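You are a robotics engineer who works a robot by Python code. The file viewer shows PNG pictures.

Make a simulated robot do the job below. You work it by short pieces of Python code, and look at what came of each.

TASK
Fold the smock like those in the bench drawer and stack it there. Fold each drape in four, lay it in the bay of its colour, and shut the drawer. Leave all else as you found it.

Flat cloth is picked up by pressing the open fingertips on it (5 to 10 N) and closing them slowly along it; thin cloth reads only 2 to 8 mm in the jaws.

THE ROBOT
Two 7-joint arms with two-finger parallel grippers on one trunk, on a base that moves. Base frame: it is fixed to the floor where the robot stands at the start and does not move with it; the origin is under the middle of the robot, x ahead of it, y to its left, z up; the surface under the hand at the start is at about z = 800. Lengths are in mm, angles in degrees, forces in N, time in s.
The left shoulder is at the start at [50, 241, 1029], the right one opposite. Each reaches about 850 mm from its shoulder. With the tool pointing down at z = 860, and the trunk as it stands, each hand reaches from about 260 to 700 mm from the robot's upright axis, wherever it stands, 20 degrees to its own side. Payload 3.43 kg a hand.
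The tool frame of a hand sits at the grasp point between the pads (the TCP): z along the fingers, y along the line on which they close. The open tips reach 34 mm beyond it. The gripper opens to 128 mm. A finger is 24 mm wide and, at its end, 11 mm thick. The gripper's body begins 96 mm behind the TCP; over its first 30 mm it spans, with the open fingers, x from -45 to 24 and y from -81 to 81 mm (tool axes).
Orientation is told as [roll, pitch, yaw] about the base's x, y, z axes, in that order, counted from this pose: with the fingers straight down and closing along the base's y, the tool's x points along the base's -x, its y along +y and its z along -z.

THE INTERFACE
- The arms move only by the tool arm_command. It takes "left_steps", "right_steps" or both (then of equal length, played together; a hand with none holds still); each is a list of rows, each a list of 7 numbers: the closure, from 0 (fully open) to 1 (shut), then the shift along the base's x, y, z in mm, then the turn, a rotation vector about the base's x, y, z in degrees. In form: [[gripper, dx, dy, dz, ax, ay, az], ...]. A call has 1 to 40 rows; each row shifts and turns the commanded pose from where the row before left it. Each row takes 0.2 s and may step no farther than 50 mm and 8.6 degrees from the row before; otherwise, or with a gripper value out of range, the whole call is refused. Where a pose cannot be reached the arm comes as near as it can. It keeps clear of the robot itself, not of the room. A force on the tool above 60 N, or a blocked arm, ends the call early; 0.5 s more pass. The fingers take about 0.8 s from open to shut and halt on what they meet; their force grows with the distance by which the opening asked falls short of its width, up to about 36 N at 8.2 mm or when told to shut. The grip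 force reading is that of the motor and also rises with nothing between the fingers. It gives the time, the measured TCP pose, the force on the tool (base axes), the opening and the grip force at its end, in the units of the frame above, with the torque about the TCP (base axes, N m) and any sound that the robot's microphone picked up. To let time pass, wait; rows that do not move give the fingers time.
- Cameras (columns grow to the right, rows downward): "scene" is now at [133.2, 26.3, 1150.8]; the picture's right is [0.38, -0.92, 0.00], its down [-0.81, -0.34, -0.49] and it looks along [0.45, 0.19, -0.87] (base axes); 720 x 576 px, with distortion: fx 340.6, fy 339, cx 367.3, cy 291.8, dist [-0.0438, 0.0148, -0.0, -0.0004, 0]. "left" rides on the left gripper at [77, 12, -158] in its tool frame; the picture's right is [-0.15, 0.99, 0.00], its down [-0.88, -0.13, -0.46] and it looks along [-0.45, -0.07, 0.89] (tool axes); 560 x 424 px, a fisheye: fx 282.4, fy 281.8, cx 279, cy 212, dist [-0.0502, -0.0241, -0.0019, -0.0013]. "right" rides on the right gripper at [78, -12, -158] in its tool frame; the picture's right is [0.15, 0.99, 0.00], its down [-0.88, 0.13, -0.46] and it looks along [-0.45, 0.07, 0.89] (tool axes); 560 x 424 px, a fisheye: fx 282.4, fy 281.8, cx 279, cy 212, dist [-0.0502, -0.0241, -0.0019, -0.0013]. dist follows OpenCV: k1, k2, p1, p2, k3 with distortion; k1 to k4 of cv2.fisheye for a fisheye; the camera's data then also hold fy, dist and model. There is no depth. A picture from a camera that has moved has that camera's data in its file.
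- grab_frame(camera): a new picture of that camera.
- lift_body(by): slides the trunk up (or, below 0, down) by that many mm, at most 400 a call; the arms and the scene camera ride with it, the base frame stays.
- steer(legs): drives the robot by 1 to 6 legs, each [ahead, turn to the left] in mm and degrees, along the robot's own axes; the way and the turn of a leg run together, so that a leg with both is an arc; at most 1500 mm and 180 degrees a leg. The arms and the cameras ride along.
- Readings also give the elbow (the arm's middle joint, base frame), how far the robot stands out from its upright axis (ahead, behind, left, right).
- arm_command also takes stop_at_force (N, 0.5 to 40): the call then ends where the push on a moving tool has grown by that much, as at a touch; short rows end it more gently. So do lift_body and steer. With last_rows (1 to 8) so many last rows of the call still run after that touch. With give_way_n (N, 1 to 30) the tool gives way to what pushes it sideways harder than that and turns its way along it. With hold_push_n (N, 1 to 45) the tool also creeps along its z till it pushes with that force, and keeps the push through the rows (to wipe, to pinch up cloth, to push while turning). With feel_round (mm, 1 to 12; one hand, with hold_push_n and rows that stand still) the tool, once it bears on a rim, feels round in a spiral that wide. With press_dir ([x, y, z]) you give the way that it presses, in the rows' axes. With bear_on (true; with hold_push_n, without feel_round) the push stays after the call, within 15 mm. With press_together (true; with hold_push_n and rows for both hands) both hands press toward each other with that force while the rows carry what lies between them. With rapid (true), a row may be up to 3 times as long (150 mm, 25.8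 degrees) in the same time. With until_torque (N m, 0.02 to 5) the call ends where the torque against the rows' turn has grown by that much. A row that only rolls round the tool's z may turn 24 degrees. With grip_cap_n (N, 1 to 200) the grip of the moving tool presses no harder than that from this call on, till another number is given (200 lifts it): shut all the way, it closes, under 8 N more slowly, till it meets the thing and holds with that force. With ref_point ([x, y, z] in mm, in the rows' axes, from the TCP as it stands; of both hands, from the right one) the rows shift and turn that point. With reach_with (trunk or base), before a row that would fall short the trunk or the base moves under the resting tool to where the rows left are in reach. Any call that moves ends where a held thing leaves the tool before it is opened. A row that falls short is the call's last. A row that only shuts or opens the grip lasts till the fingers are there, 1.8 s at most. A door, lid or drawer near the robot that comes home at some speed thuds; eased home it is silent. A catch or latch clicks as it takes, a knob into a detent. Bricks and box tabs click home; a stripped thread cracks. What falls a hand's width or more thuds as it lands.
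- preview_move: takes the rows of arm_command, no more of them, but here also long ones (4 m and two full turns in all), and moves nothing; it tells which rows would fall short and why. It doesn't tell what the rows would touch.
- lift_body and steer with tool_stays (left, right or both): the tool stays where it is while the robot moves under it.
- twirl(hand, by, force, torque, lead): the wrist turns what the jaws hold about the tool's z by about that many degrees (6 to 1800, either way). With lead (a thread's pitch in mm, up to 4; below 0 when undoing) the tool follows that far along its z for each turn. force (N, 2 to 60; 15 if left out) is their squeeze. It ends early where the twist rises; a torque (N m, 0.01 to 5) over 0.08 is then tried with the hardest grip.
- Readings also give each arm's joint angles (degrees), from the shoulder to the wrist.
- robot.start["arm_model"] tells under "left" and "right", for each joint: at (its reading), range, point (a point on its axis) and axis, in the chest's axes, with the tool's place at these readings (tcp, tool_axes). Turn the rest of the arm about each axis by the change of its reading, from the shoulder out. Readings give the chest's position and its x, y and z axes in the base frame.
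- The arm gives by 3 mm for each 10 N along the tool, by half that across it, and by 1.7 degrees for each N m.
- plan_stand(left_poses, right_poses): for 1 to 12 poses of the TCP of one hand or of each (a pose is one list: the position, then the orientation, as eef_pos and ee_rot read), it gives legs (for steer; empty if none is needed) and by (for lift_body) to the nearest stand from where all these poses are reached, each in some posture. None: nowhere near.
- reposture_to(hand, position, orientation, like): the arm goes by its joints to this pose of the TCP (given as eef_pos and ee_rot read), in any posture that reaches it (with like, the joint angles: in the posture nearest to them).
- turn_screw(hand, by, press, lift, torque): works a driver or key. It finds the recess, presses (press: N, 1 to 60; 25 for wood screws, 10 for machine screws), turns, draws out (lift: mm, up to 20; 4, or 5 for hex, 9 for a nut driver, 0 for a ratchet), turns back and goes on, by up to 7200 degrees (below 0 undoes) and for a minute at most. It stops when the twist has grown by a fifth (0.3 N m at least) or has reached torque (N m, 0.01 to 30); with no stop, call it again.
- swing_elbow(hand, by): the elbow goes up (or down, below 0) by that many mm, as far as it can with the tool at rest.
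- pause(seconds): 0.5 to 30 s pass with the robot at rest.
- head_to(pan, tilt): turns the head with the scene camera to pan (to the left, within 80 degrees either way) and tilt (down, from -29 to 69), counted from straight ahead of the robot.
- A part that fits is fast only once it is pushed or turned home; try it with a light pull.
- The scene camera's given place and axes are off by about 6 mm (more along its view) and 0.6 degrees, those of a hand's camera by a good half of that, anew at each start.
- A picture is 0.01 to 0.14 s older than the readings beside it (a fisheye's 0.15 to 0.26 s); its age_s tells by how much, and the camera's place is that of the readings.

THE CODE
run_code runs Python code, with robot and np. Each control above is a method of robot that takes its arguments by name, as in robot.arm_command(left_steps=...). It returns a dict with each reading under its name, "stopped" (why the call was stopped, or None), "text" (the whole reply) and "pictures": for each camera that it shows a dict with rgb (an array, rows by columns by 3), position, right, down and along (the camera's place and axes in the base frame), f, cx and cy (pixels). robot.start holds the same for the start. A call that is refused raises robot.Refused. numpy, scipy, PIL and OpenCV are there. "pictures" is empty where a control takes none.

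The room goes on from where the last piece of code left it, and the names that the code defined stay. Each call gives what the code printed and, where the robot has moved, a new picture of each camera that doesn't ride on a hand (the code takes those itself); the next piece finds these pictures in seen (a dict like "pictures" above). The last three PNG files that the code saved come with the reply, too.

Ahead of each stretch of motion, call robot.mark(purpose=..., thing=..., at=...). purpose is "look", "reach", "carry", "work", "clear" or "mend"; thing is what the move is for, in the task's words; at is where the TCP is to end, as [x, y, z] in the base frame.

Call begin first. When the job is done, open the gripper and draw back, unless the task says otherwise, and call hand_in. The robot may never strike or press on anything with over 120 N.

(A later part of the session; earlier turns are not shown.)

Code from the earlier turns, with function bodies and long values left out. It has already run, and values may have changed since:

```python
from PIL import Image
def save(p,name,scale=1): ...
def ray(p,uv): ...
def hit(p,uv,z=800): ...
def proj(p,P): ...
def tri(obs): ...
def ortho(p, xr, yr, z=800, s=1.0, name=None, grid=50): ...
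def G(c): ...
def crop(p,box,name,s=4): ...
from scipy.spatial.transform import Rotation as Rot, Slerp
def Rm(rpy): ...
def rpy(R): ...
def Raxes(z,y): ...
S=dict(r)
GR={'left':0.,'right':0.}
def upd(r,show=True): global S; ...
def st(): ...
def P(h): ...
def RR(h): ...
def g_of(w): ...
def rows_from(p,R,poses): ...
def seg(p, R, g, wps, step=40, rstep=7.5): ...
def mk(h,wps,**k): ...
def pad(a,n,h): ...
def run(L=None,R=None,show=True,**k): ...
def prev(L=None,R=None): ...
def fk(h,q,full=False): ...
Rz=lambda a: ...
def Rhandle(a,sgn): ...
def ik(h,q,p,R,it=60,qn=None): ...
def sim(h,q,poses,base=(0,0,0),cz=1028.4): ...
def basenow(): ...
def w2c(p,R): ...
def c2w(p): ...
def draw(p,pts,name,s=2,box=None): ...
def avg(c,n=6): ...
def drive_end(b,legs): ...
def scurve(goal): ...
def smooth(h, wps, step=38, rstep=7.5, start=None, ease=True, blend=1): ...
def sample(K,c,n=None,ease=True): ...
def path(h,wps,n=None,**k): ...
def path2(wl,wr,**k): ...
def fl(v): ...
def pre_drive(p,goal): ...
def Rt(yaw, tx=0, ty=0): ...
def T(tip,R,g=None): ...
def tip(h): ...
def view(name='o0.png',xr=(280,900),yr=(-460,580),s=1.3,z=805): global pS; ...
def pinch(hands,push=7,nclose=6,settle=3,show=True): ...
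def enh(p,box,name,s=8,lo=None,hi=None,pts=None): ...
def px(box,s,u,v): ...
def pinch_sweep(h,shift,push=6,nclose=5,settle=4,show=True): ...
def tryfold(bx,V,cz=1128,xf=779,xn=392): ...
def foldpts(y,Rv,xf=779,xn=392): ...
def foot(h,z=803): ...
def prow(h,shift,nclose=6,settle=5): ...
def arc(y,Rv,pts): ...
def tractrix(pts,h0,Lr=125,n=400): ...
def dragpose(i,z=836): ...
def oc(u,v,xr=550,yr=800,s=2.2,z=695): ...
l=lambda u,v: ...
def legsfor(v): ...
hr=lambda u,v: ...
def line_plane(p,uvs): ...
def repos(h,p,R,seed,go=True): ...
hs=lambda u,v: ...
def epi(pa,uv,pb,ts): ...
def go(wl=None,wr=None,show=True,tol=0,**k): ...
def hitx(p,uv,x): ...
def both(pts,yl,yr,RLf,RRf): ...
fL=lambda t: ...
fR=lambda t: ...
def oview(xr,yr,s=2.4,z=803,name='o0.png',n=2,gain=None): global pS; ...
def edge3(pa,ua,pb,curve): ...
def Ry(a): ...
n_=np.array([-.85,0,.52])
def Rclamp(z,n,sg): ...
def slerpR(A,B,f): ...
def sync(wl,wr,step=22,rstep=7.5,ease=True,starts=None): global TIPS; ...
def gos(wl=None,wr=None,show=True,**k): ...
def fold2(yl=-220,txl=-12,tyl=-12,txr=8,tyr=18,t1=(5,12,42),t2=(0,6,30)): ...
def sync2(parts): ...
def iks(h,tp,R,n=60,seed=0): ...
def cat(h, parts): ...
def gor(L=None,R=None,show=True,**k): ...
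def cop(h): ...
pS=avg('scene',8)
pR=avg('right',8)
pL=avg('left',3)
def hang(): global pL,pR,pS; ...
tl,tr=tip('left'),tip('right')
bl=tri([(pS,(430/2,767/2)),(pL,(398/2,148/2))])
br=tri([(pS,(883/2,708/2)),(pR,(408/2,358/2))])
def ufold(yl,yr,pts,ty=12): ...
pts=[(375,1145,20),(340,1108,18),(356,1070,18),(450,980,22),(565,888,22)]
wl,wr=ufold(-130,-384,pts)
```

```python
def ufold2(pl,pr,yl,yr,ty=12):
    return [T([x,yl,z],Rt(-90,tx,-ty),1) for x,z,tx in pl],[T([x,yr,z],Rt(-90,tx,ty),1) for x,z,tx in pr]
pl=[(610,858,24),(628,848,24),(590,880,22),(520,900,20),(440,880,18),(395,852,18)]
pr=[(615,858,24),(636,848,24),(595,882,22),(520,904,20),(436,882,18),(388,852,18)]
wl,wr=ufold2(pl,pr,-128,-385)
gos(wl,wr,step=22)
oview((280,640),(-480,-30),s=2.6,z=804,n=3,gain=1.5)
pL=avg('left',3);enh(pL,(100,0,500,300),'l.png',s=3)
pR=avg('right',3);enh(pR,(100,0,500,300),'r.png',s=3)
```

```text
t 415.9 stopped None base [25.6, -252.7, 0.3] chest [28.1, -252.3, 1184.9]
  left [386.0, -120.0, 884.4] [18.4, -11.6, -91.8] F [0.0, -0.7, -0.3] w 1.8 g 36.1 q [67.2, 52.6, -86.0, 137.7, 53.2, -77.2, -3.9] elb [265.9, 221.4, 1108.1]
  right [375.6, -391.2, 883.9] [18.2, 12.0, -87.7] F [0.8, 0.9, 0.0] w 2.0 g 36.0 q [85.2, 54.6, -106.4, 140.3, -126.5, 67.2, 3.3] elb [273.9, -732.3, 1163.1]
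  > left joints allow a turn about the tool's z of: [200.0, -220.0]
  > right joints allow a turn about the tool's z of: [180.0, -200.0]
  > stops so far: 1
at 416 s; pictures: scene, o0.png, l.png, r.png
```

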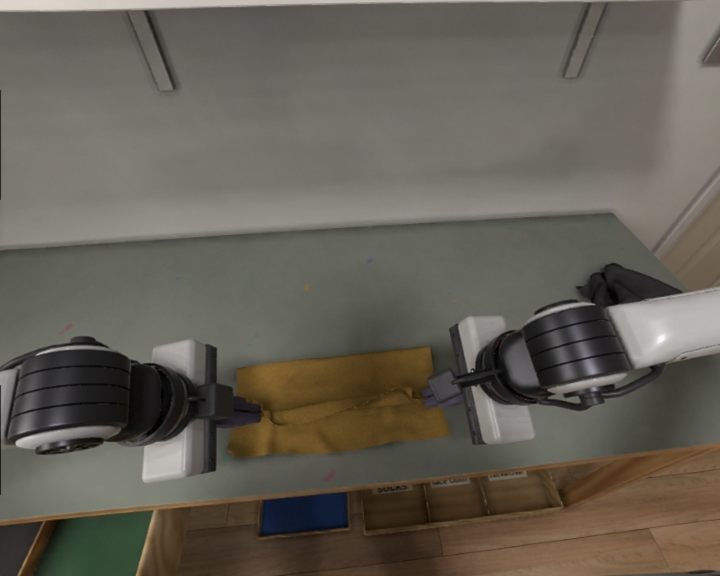

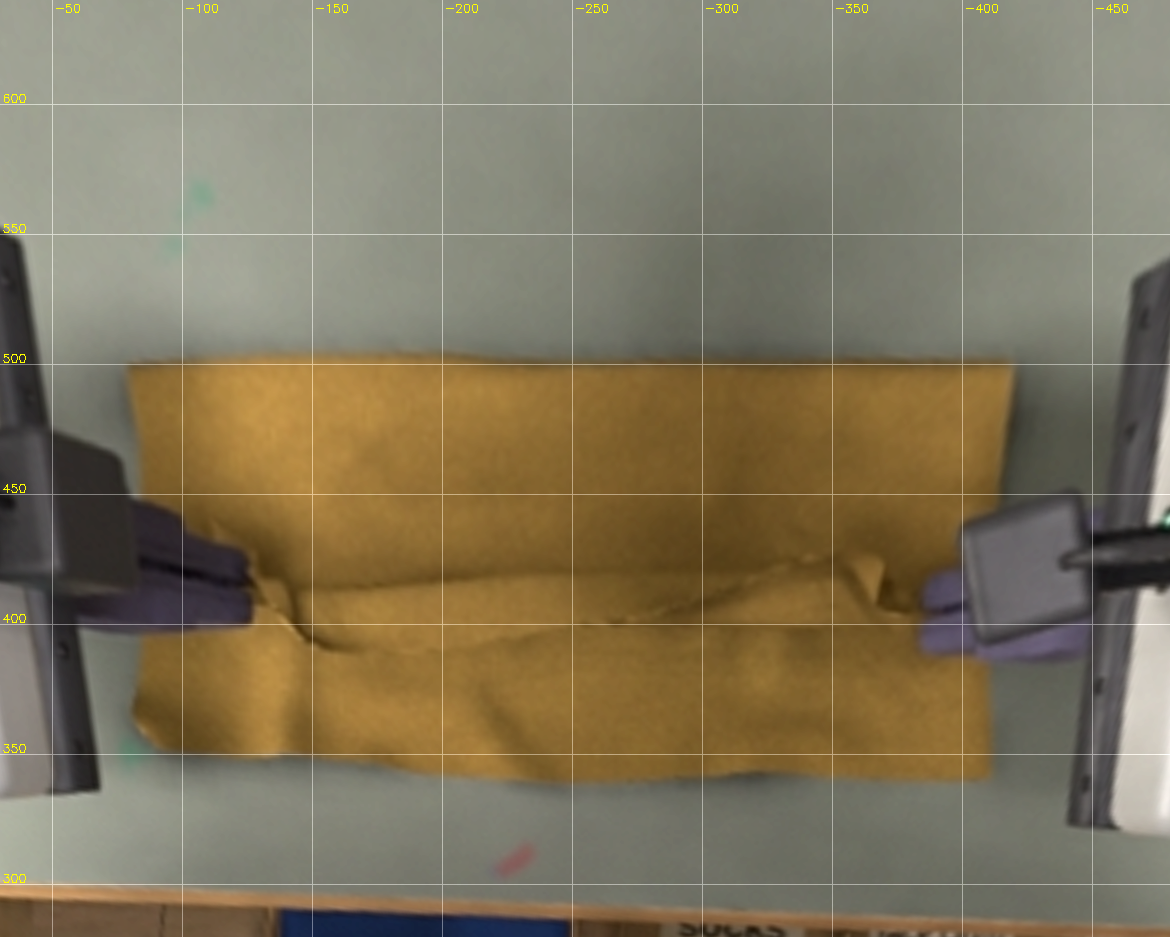

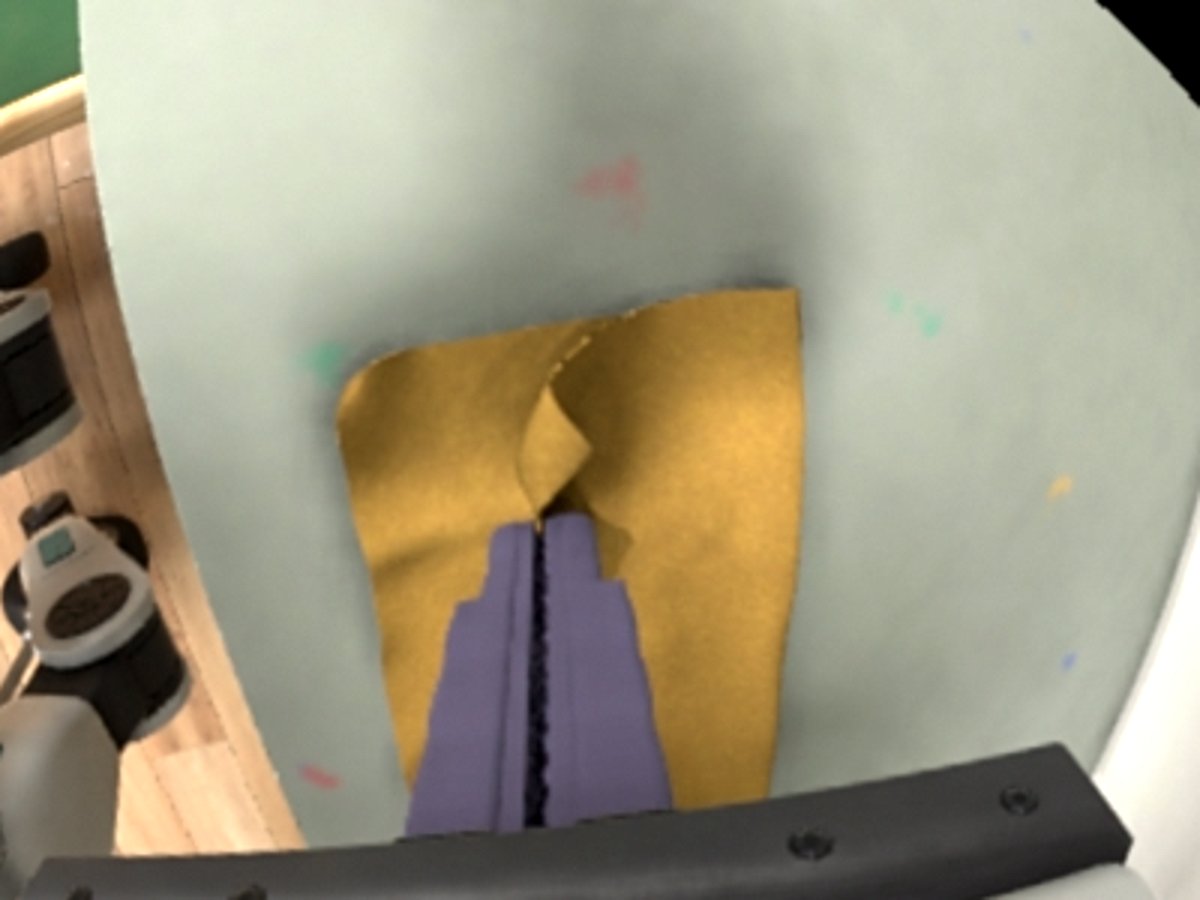

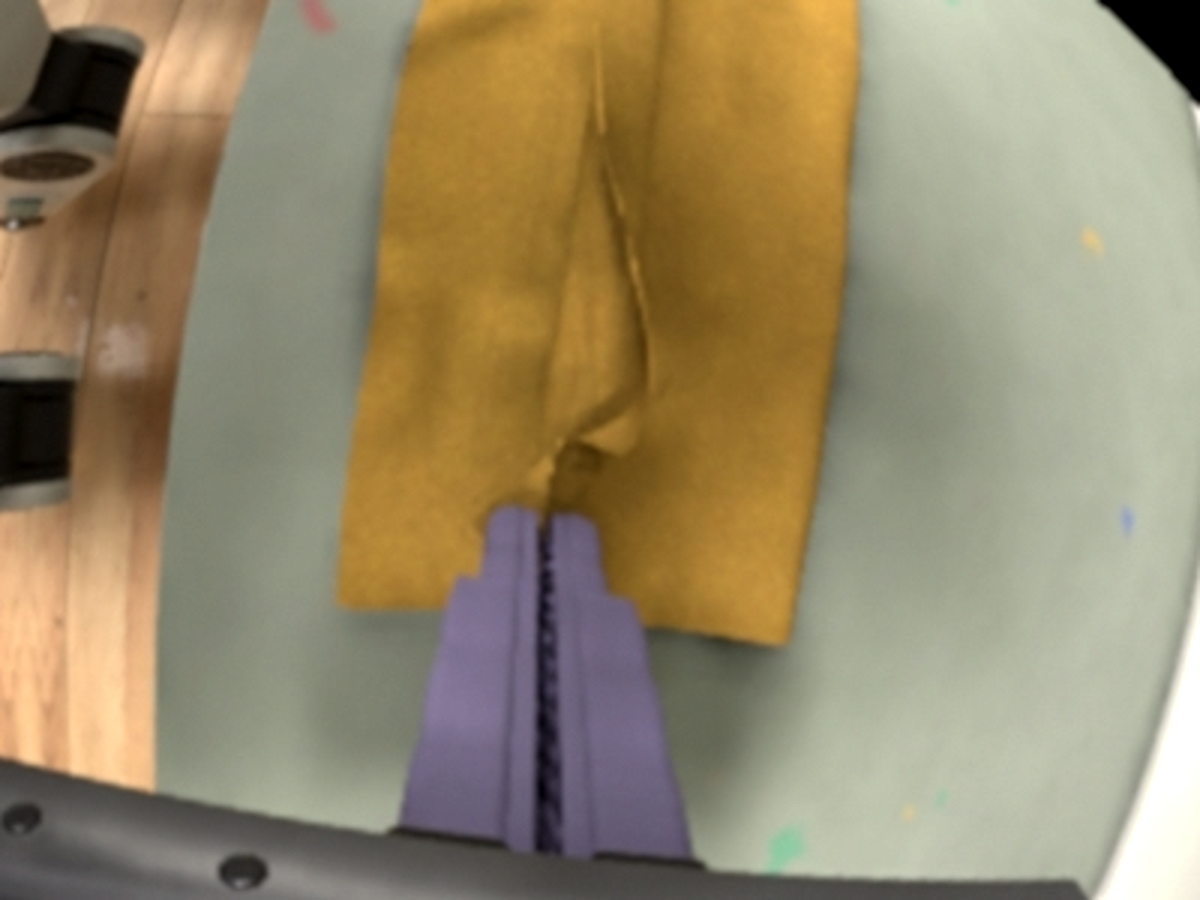

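```python
RLf=Rt(-90,0,-8);RRf=Rt(-90,0,8)
a=sync([T([386,-126,830],Rt(-90,8,-10),1),T([383,-124,813],RLf,1)],[T([378,-383,830],Rt(-90,8,10),1),T([375,-381,813],RRf,1)],step=12)
def cat2(parts):
    sv={k:S[k] for k in ('left_eef_pos','left_ee_rot','right_eef_pos','right_ee_rot')};sg=dict(GR);L=[];Rr=[]
    for wl,wr,k in parts:
        a,b=sync(wl,wr,**k);n=len(a or b)
        L+=a or [[GR['left'],0,0,0,0,0,0]]*n;Rr+=b or [[GR['right'],0,0,0,0,0,0]]*n
        for h,w,rows in (('left',wl,a),('right',wr,b)):
            if w: S[h+'_eef_pos']=fl(w[-1][0]);S[h+'_ee_rot']=fl(rpy(w[-1][1]));GR[h]=rows[-1][0]
    S.update(sv);GR.update(sg);return L,Rr
L,Rr=cat2([([T([386,-126,830],Rt(-90,8,-10),1),T([383,-124,813],RLf,1)],[T([378,-383,830],Rt(-90,8,10),1),T([375,-381,813],RRf,1)],dict(step=12)),
 ([T([380,-122,812],RLf,g_of(18)),T([376,-120,811],RLf,g_of(22))],[T([372,-383,812],RRf,g_of(18)),T([368,-385,811],RRf,g_of(22))],dict(step=3,ease=False)),
 ([T([350,-110,811],RLf,g_of(22)),T([340,-105,822],RLf,g_of(24))],[T([342,-392,811],RRf,g_of(22)),T([334,-397,822],RRf,g_of(24))],dict(step=10,ease=False)),
 ([T([350,-90,870],RLf,g_of(30)),T([420,-30,900],RLf,g_of(32))],[T([350,-425,865],Rt(-85,0,12),g_of(34)),T([400,-500,885],Rt(-70,0,22),g_of(50))],dict(step=30))])
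robot.mark(purpose='work',thing='yellow drape',at=[375,-386,846])
gor(L,Rr)
oview((300,540),(-470,-40),s=3,z=806,n=4,gain=1.6)
pR=avg('right',3);enh(pR,(100,0,500,300),'r.png',s=3)
```

```text
t 421.2 stopped None base [25.6, -252.7, 0.3] chest [28.0, -252.3, 1184.8]
  left [422.2, -25.7, 931.5] [-0.1, -8.1, -89.8] F [-0.2, -0.9, 0.4] w 36.8 g 0.1 q [77.7, 60.2, -79.5, 118.6, 89.0, -85.9, -32.5] elb [243.7, 249.2, 1150.3]
  right [401.0, -511.7, 915.9] [8.0, 20.6, -68.7] F [-0.2, -0.4, -0.1] w 53.4 g 0.1 q [89.7, 76.7, -99.7, 119.5, -77.9, 66.5, -71.0] elb [171.9, -791.6, 1179.3]
  > left joints allow a turn about the tool's z of: [140.0, -200.0]
  > right joints allow a turn about the tool's z of: [240.0, -100.0]
  > stops so far: 1
at 421 s; pictures: scene, o0.png, r.png
```

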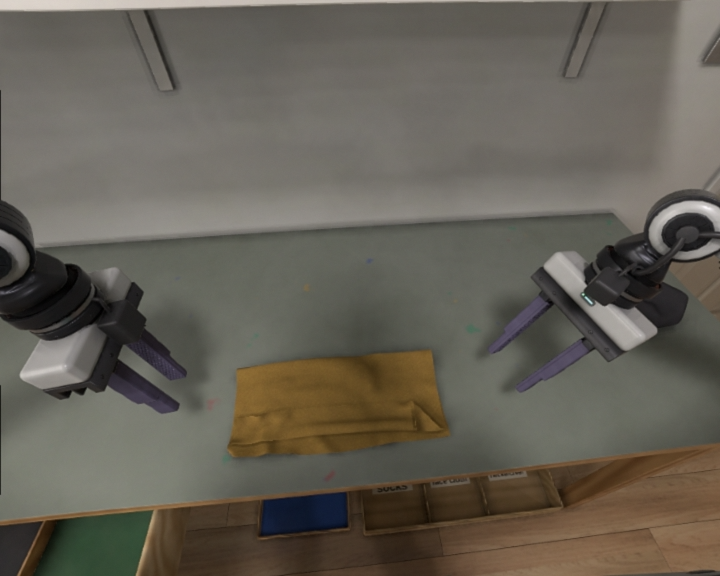

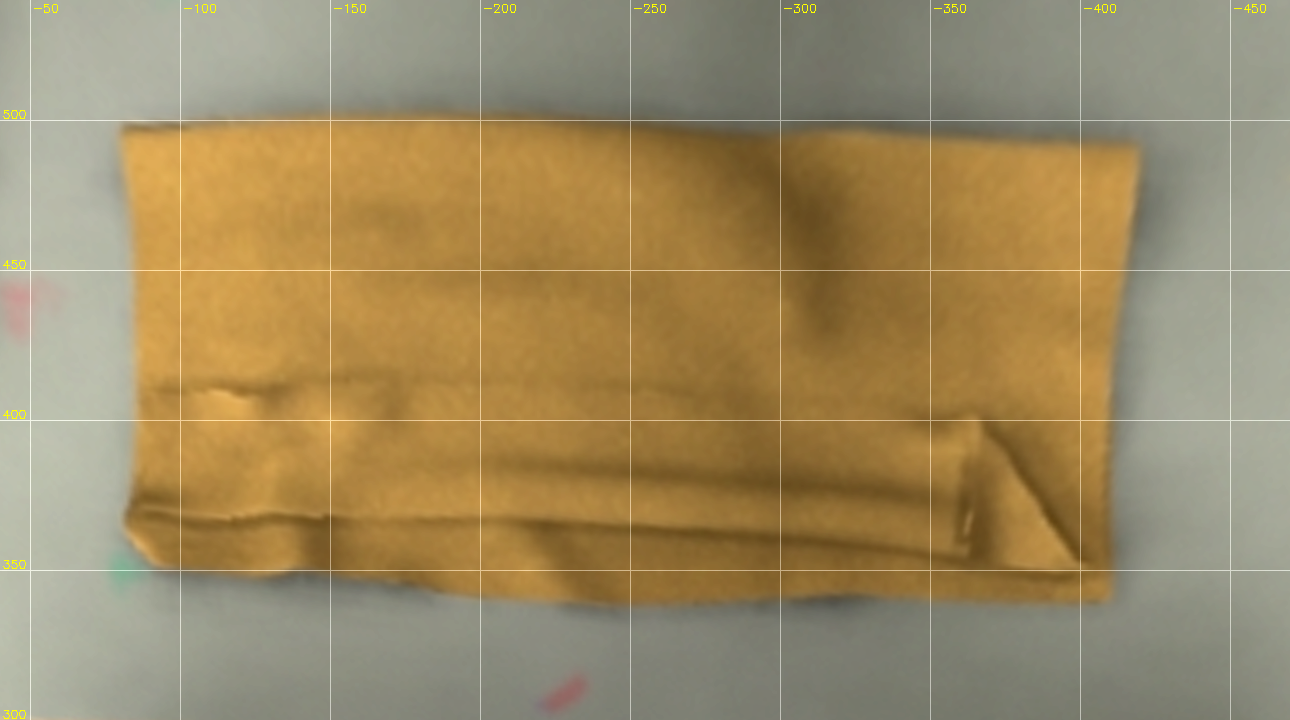

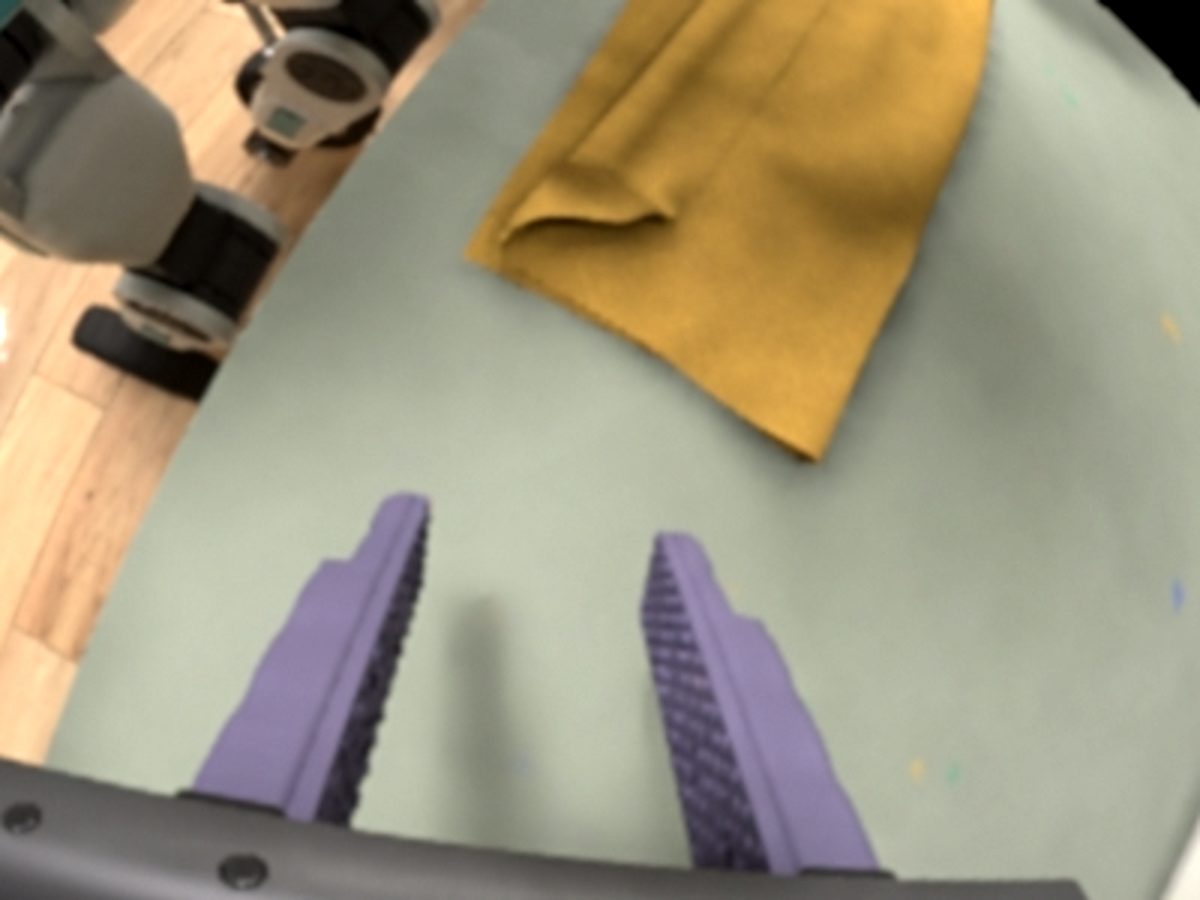

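```python
pS=avg('scene',12);enh(pS,(390,385,465,450),'s.png',s=14,hi=140)
pR=avg('right',12);enh(pR,(245,30,340,105),'r.png',s=12)
a=proj(pS,[[400,-365,806],[357,-361,806],[351,-403,806]])
for u,v in zip(a,[(100+675/3,212/3),(100+570/3,165/3),(100+500/3,243/3)]): print(tri([(pS,u),(pR,v)]))
```

```text
(array([ 399.6, -362.2,  815.2]), [3.5, 3.5])
(array([ 359.4, -360.2,  805.5]), [2.4, 2.4])
(array([ 352.6, -402.3,  805.7]), [1.7, 1.7])
at 421 s; pictures: s.png, r.png
```

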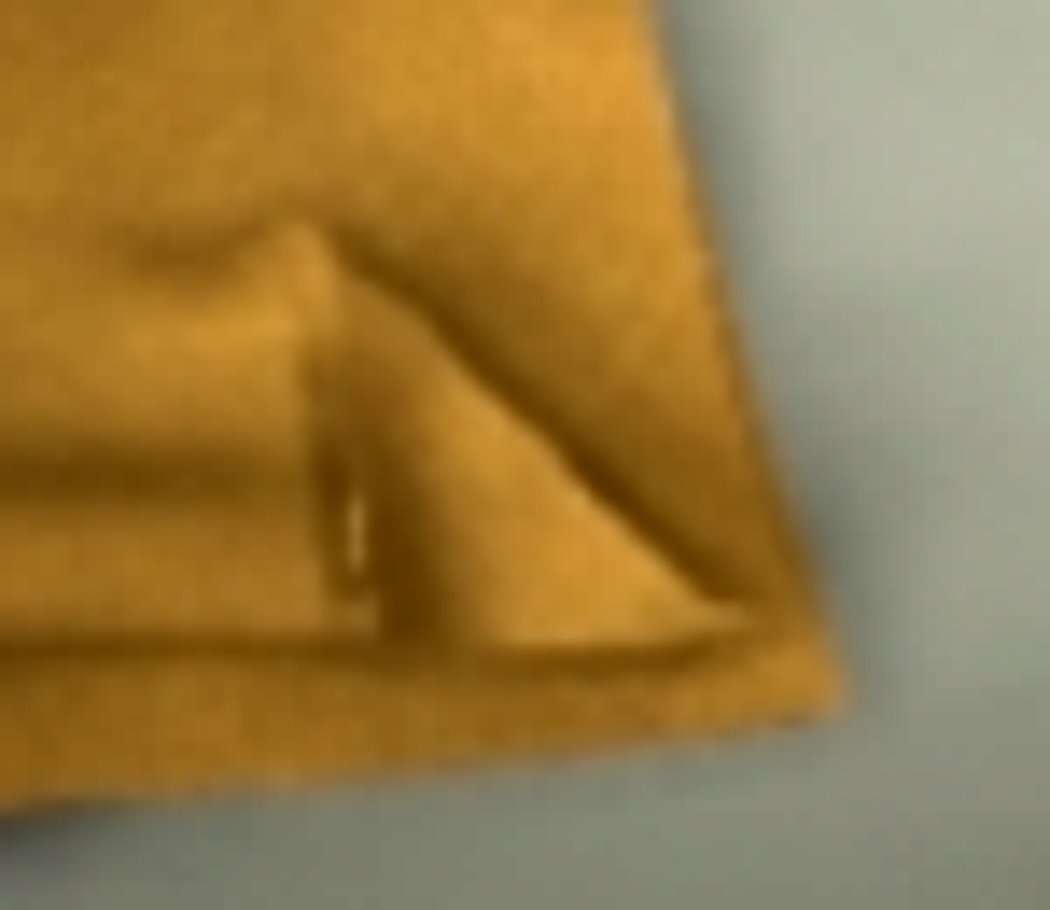

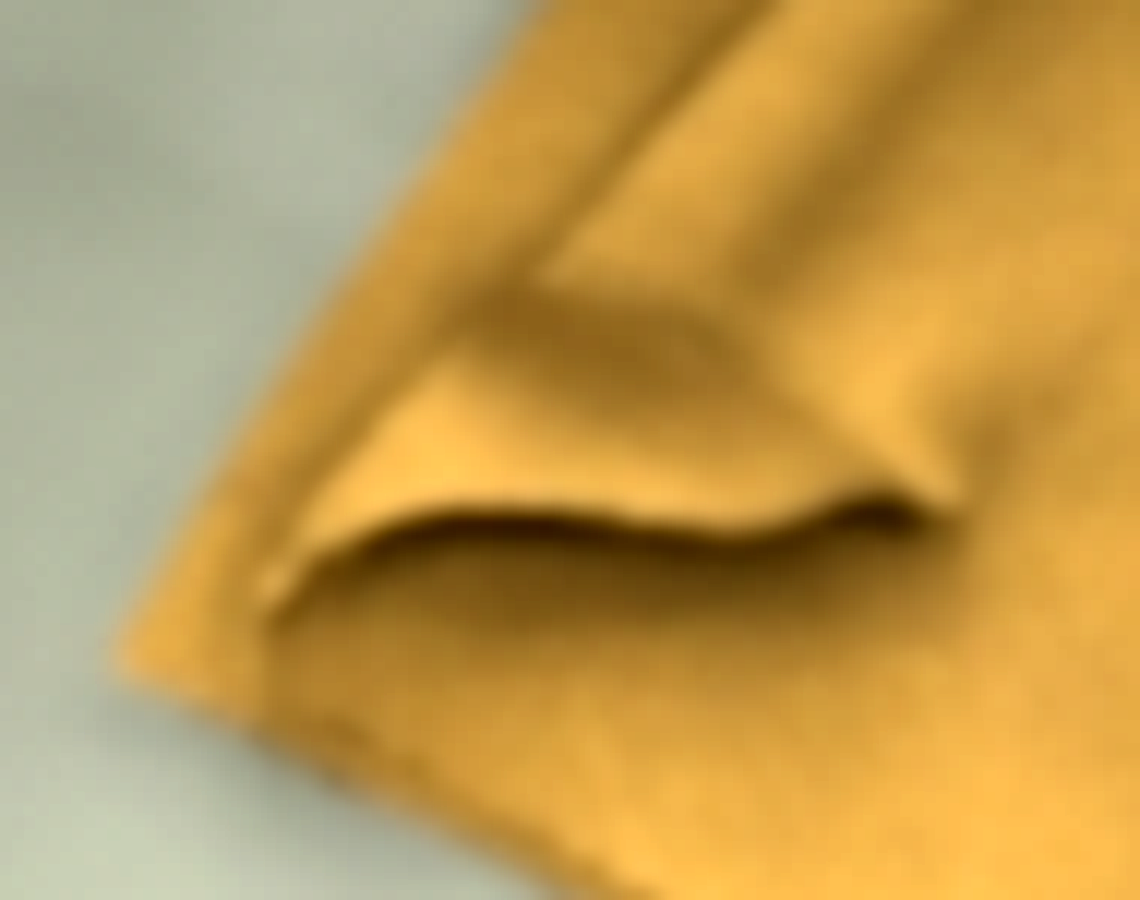

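```python
def coarse(wl,wr):
    out=[]
    for h,w in (('left',wl),('right',wr)):
        p0,R0_=P(h),RR(h);rows=[]
        for p,R,g in w:
            rows.append([float(g)]+fl(p-p0)+fl(Rot.from_matrix(R@R0_.T).as_rotvec(degrees=True)));p0,R0_=p,R
        out.append(rows)
    return out
RF=Rt(-90,0,-16)
for z in [(.35,.8,-.49),(.3,.72,-.62)]:
  for txr,tyr in [(7,16),(10,26)]:
    Rc=Rclamp(z,n_,-1);yl=-218;txl=-12;tyl=-12;Rf=Rt(-180,txr,tyr)
    wl=[T([486,-300,872],RF,.7),T([485,-400,806],RF,.7),T([460,-385,926],RF,1),T([460,-385,926],RF,1),T([480,-345,912],Rt(-128,-5,-15),1),T([478,-260,930],Rt(-165,-10,tyl),1),T([478,-180,893],Rt(-198,txl,tyl),1),T([478,-135,850],Rt(yl,txl,tyl),1),T([478,-108,820],Rt(yl,txl,tyl),1)]
    wr=[T([410,-490,860],slerpR(RR('right'),Rc,.6),.6),T([420,-480,845],Rc,.6),T([425,-445,830],Rc,.6),T([428,-385,823],Rc,1),T([384,-345,876],slerpR(Rc,Rf,.45),1),T([372,-265,918],slerpR(Rc,Rf,.8),1),T([372,-188,888],Rf,1),T([372,-145,848],Rf,1),T([372,-115,820],Rf,1)]
    print(z,txr,tyr,end=' ');prev(*coarse(wl,wr))
```

```text
(0.35, 0.8, -0.49) 7 16 9 rows: every row is in reach
(0.35, 0.8, -0.49) 10 26 9 rows: every row is in reach
(0.3, 0.72, -0.62) 7 16 9 rows: every row is in reach
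(0.3, 0.72, -0.62) 10 26 9 rows: every row is in reach
at 421 s; pictures: scene
```

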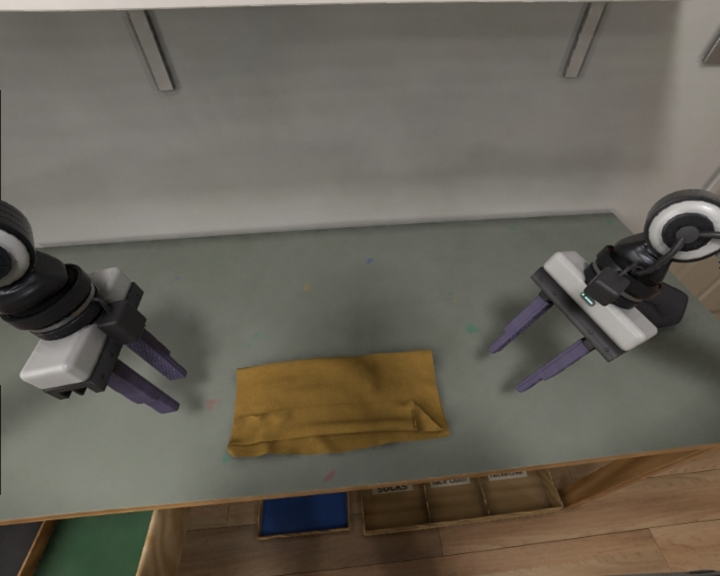

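```python
Rc=Rclamp((.33,.76,-.55),n_,-1);print(Rc.T.round(2))
Rn=RR('right')
wl=[T([470,-180,885],Rt(-90,0,-10),g_of(32)),T([484,-350,862],Rt(-90,0,-15),g_of(32)),T([485,-398,828],RF,g_of(32))]
wr=[T([408,-497,870],slerpR(Rn,Rc,.45),g_of(54)),T([415,-490,852],slerpR(Rn,Rc,.88),g_of(54)),T([418,-485,845],Rc,g_of(54))]
robot.mark(purpose='reach',thing='yellow drape',at=[485,-391,838])
gos(wl,wr,step=34)
pL=avg('left',4);enh(pL,(150,90,430,300),'l.png',s=4,pts=foot('left',805))
im=ortho(pL,(430,540),(-450,-350),806,8,None,grid=10);Image.fromarray(im).save('o0.png')
```

```text
[[ 0.49  0.36  0.79]
 [ 0.81 -0.53 -0.25]
 [ 0.33  0.76 -0.55]]
t 424.4 stopped None base [25.6, -252.7, 0.3] chest [28.0, -252.3, 1185.4]
  left [483.7, -390.7, 863.6] [0.0, -15.7, -90.2] F [-0.2, 0.8, 1.1] w 30.9 g 0.0 q [73.4, -3.2, -85.2, 69.8, 77.3, -74.7, -18.8] elb [375.2, -47.9, 1102.5]
  right [405.4, -511.4, 861.6] [-24.3, 52.6, -143.1] F [0.3, -0.4, 1.4] w 53.4 g 0.1 q [67.7, 87.4, -106.3, 112.8, -26.4, 28.8, -84.3] elb [110.0, -803.5, 1168.3]
  > left joints allow a turn about the tool's z of: [150.0, -200.0]
  > right joints allow a turn about the tool's z of: [260.0, -90.0]
  > stops so far: 1
at 424 s; pictures: scene, l.png, o0.png
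```

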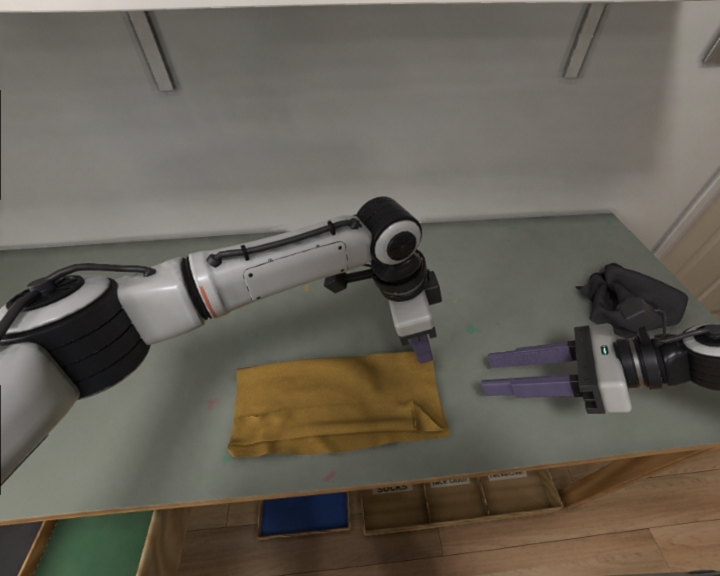

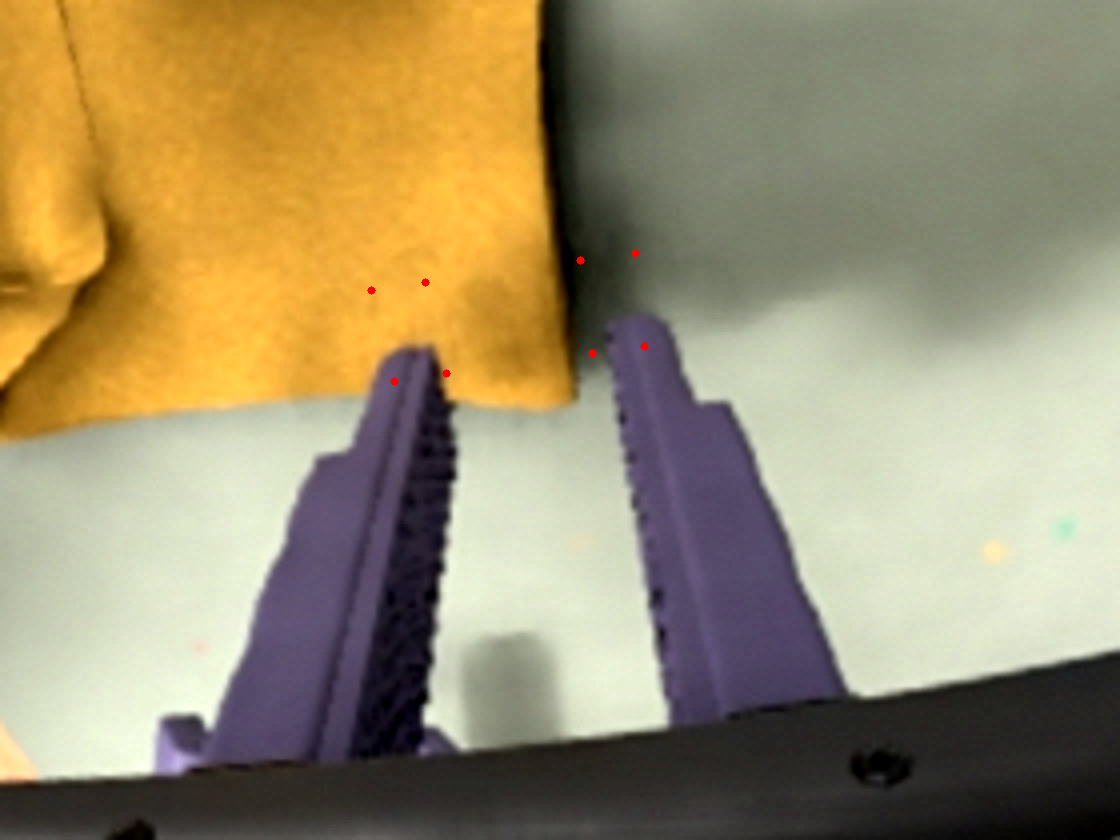

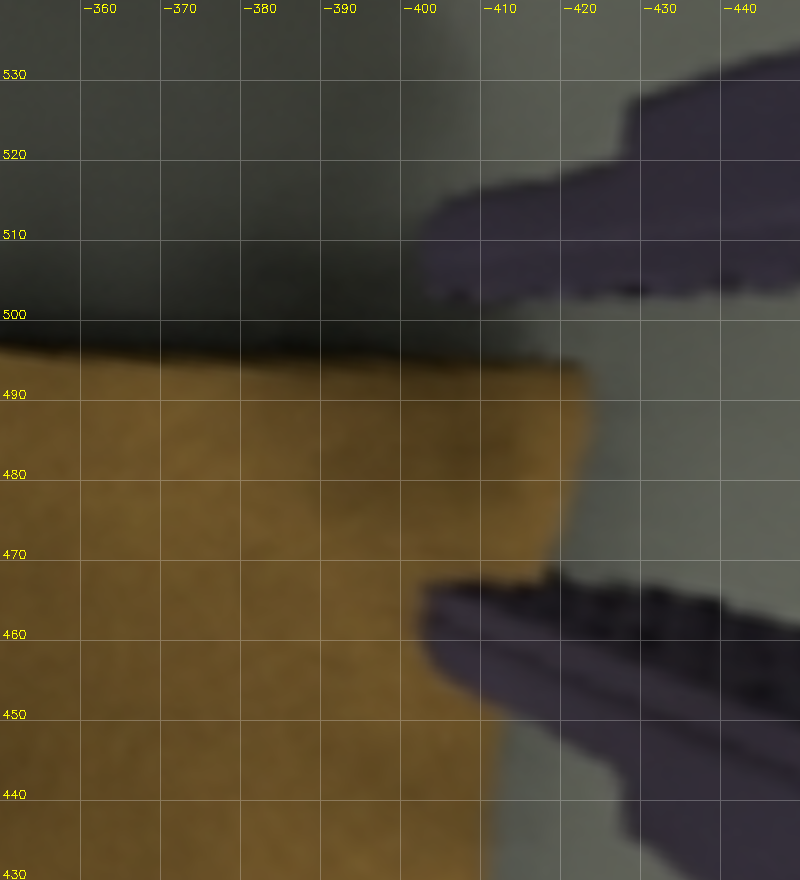

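```python
ok=gos([T([483,-400,808],RF,g_of(32))],None,step=10,show=False)
if ok: pinch_sweep('left',[-9,0,0],push=5,nclose=6,settle=3)
if ok and S['left_width']>1.2 and not S['stopped']:
    robot.mark(purpose='work',thing='yellow drape',at=[458,-370,955])
    gos([T([470,-395,855],RF,1),T([458,-378,922],RF,1)],[T([419,-475,842],Rc,g_of(56)),T([420,-452,834],Rc,g_of(56))],step=20)
pR=avg('right',4);enh(pR,(180,30,460,270),'r.png',s=4,hi=200)
pL=avg('left',4);enh(pL,(140,80,330,250),'l.png',s=6,hi=200)
pS=avg('scene',4);enh(pS,(370,310,530,450),'s.png',s=7,hi=150)
```

```text
t 427.9 stopped None base [25.6, -252.7, 0.3] chest [27.9, -252.2, 1185.4]
  left [474.3, -390.7, 836.7] [0.4, -16.4, -89.8] F [1.9, 0.7, 3.9] w 5.3 g 4.1 q [70.3, -2.4, -86.5, 71.3, 74.5, -71.9, -17.5] elb [371.4, -41.2, 1083.3]
  right [405.3, -511.4, 861.9] [-24.2, 52.6, -142.9] F [0.0, 0.4, -0.5] w 53.4 g 0.0 q [67.8, 87.4, -106.2, 112.8, -26.5, 28.9, -84.3] elb [110.0, -803.5, 1168.3]
  > left joints allow a turn about the tool's z of: [150.0, -200.0]
  > stops so far: 1
t 430.2 stopped None base [25.6, -252.7, 0.3] chest [27.8, -253.3, 1186.5]
  left [456.1, -367.1, 953.0] [-0.3, -15.8, -90.1] F [-0.3, 0.5, -0.1] w 2.2 g 36.0 q [80.0, 2.8, -79.2, 84.0, 82.3, -83.5, -11.1] elb [386.6, -13.8, 1134.7]
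  right [407.8, -477.9, 854.0] [-24.1, 52.6, -142.9] F [0.4, -0.5, 0.8] w 56.6 g 0.0 q [66.6, 83.3, -106.5, 115.1, -29.1, 22.5, -81.1] elb [128.1, -800.0, 1159.1]
  > left joints allow a turn about the tool's z of: [160.0, -190.0]
  > right joints allow a turn about the tool's z of: [270.0, -90.0]
  > stops so far: 1
at 430 s; pictures: scene, r.png, l.png, s.png
```

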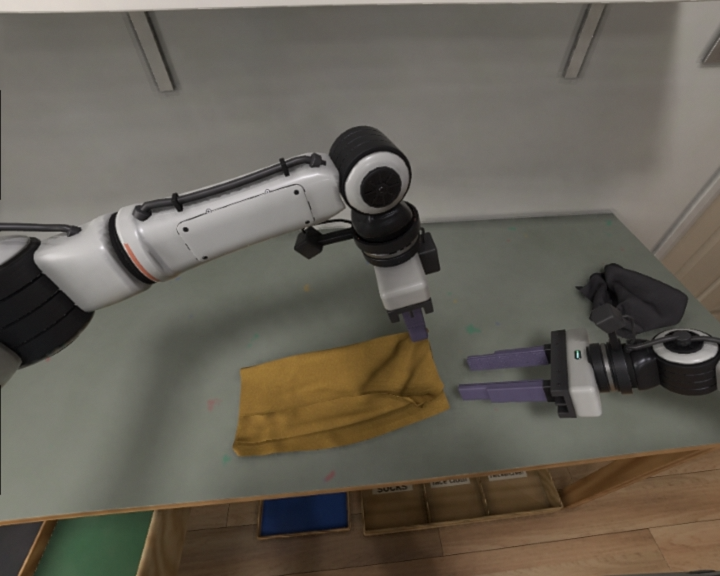

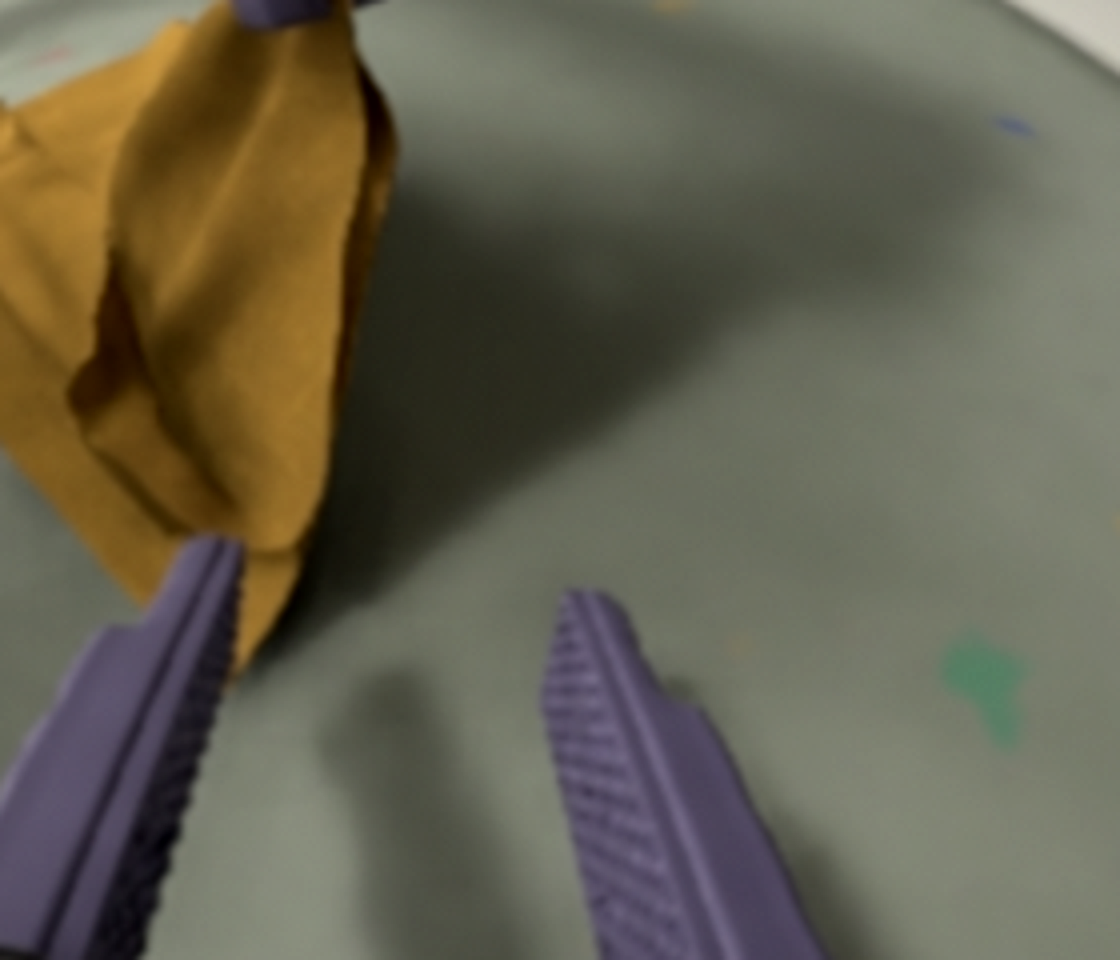

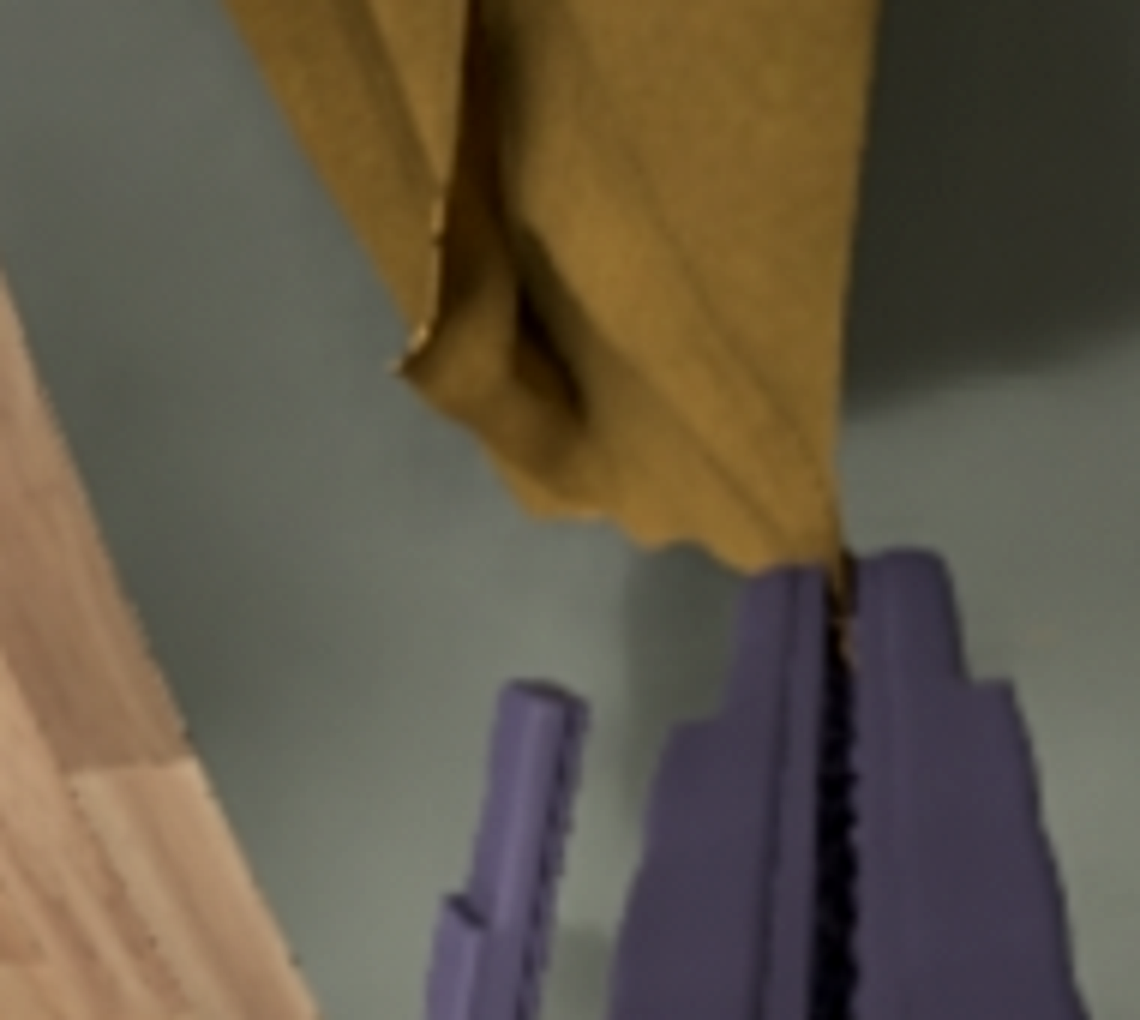

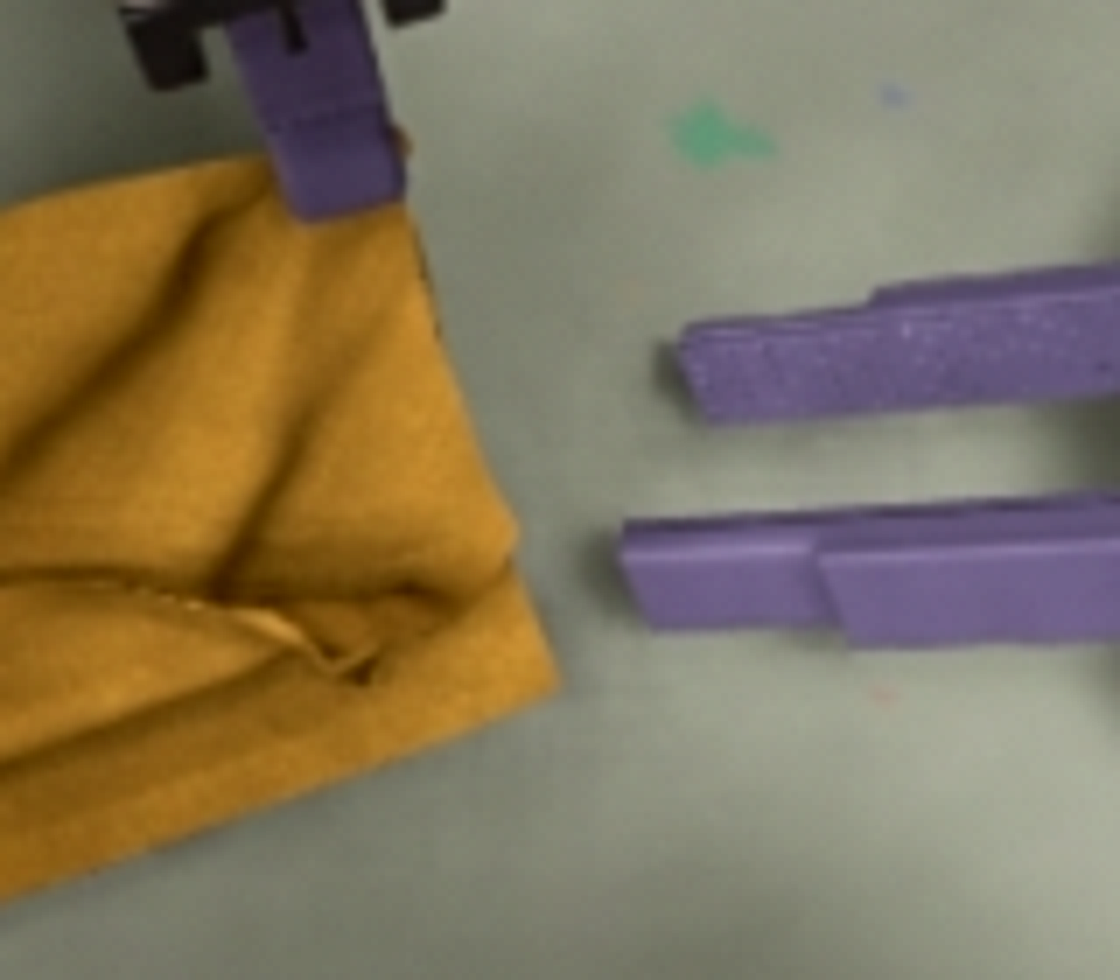

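```python
sp=lambda u,v:(370+u/7,310+v/7);rp=lambda u,v:(180+u/4,30+v/4);lp=lambda u,v:(140+u/6,80+v/6)
print('tip',tri([(pS,sp(365,680)),(pL,lp(395,372))]),tri([(pS,sp(365,680)),(pR,rp(70,395))]),tri([(pS,sp(365,680)),(pR,rp(70,395)),(pL,lp(395,372))]))
print('bend',tri([(pS,sp(515,545)),(pR,rp(305,545))]),tri([(pS,sp(515,545)),(pL,lp(650,548))]))
print('lower corner',hit(pS,sp(558,688),803),hit(pL,lp(535,515),803))
print('hem edge',tri([(pS,sp(190,600)),(pL,lp(440,220))]))
cr=[rp(u,v) for u,v in [(305,545),(328,480),(335,400),(345,260),(365,160),(355,60)]]
for u,v in [(500,510),(470,430),(440,340)]: print('top edge',edge3(pS,sp(u,v),pR,cr))
pS=avg('scene',10);enh(pS,(300,350,460,450),'s.png',s=8,hi=140)
pL=avg('left',8);enh(pL,(100,0,330,200),'l.png',s=5,hi=170)
pR=avg('right',8);enh(pR,(130,10,300,210),'r.png',s=5,hi=170)
```

```text
tip (array([ 381.8, -375.7,  823.2]), [0.0, 0.0]) (array([ 379.6, -368.6,  849.3]), [7.9, 7.9]) (array([ 383.2, -367.1,  844.6]), [10.3, 7.0, 5.6])
bend (array([ 412.7, -416.4,  823.7]), [4.4, 4.4]) (array([ 415.3, -423.8,  813.6]), [4.1, 4.1])
lower corner [[ 381.95574566 -423.15109351  803.        ]] [[ 393.67918319 -423.08732141  803.        ]]
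hem edge (array([ 400.6, -341.5,  836. ]), [2.2, 2.2])
top edge (array([ 416.5, -415.4,  825.2]), [0.2, 0.2])
top edge (array([ 428.9, -409.4,  841. ]), [0.1, 0.1])
top edge (array([ 439.5, -401.6,  864.8]), [0.0, 0.0])
at 430 s; pictures: s.png, l.png, r.png
```

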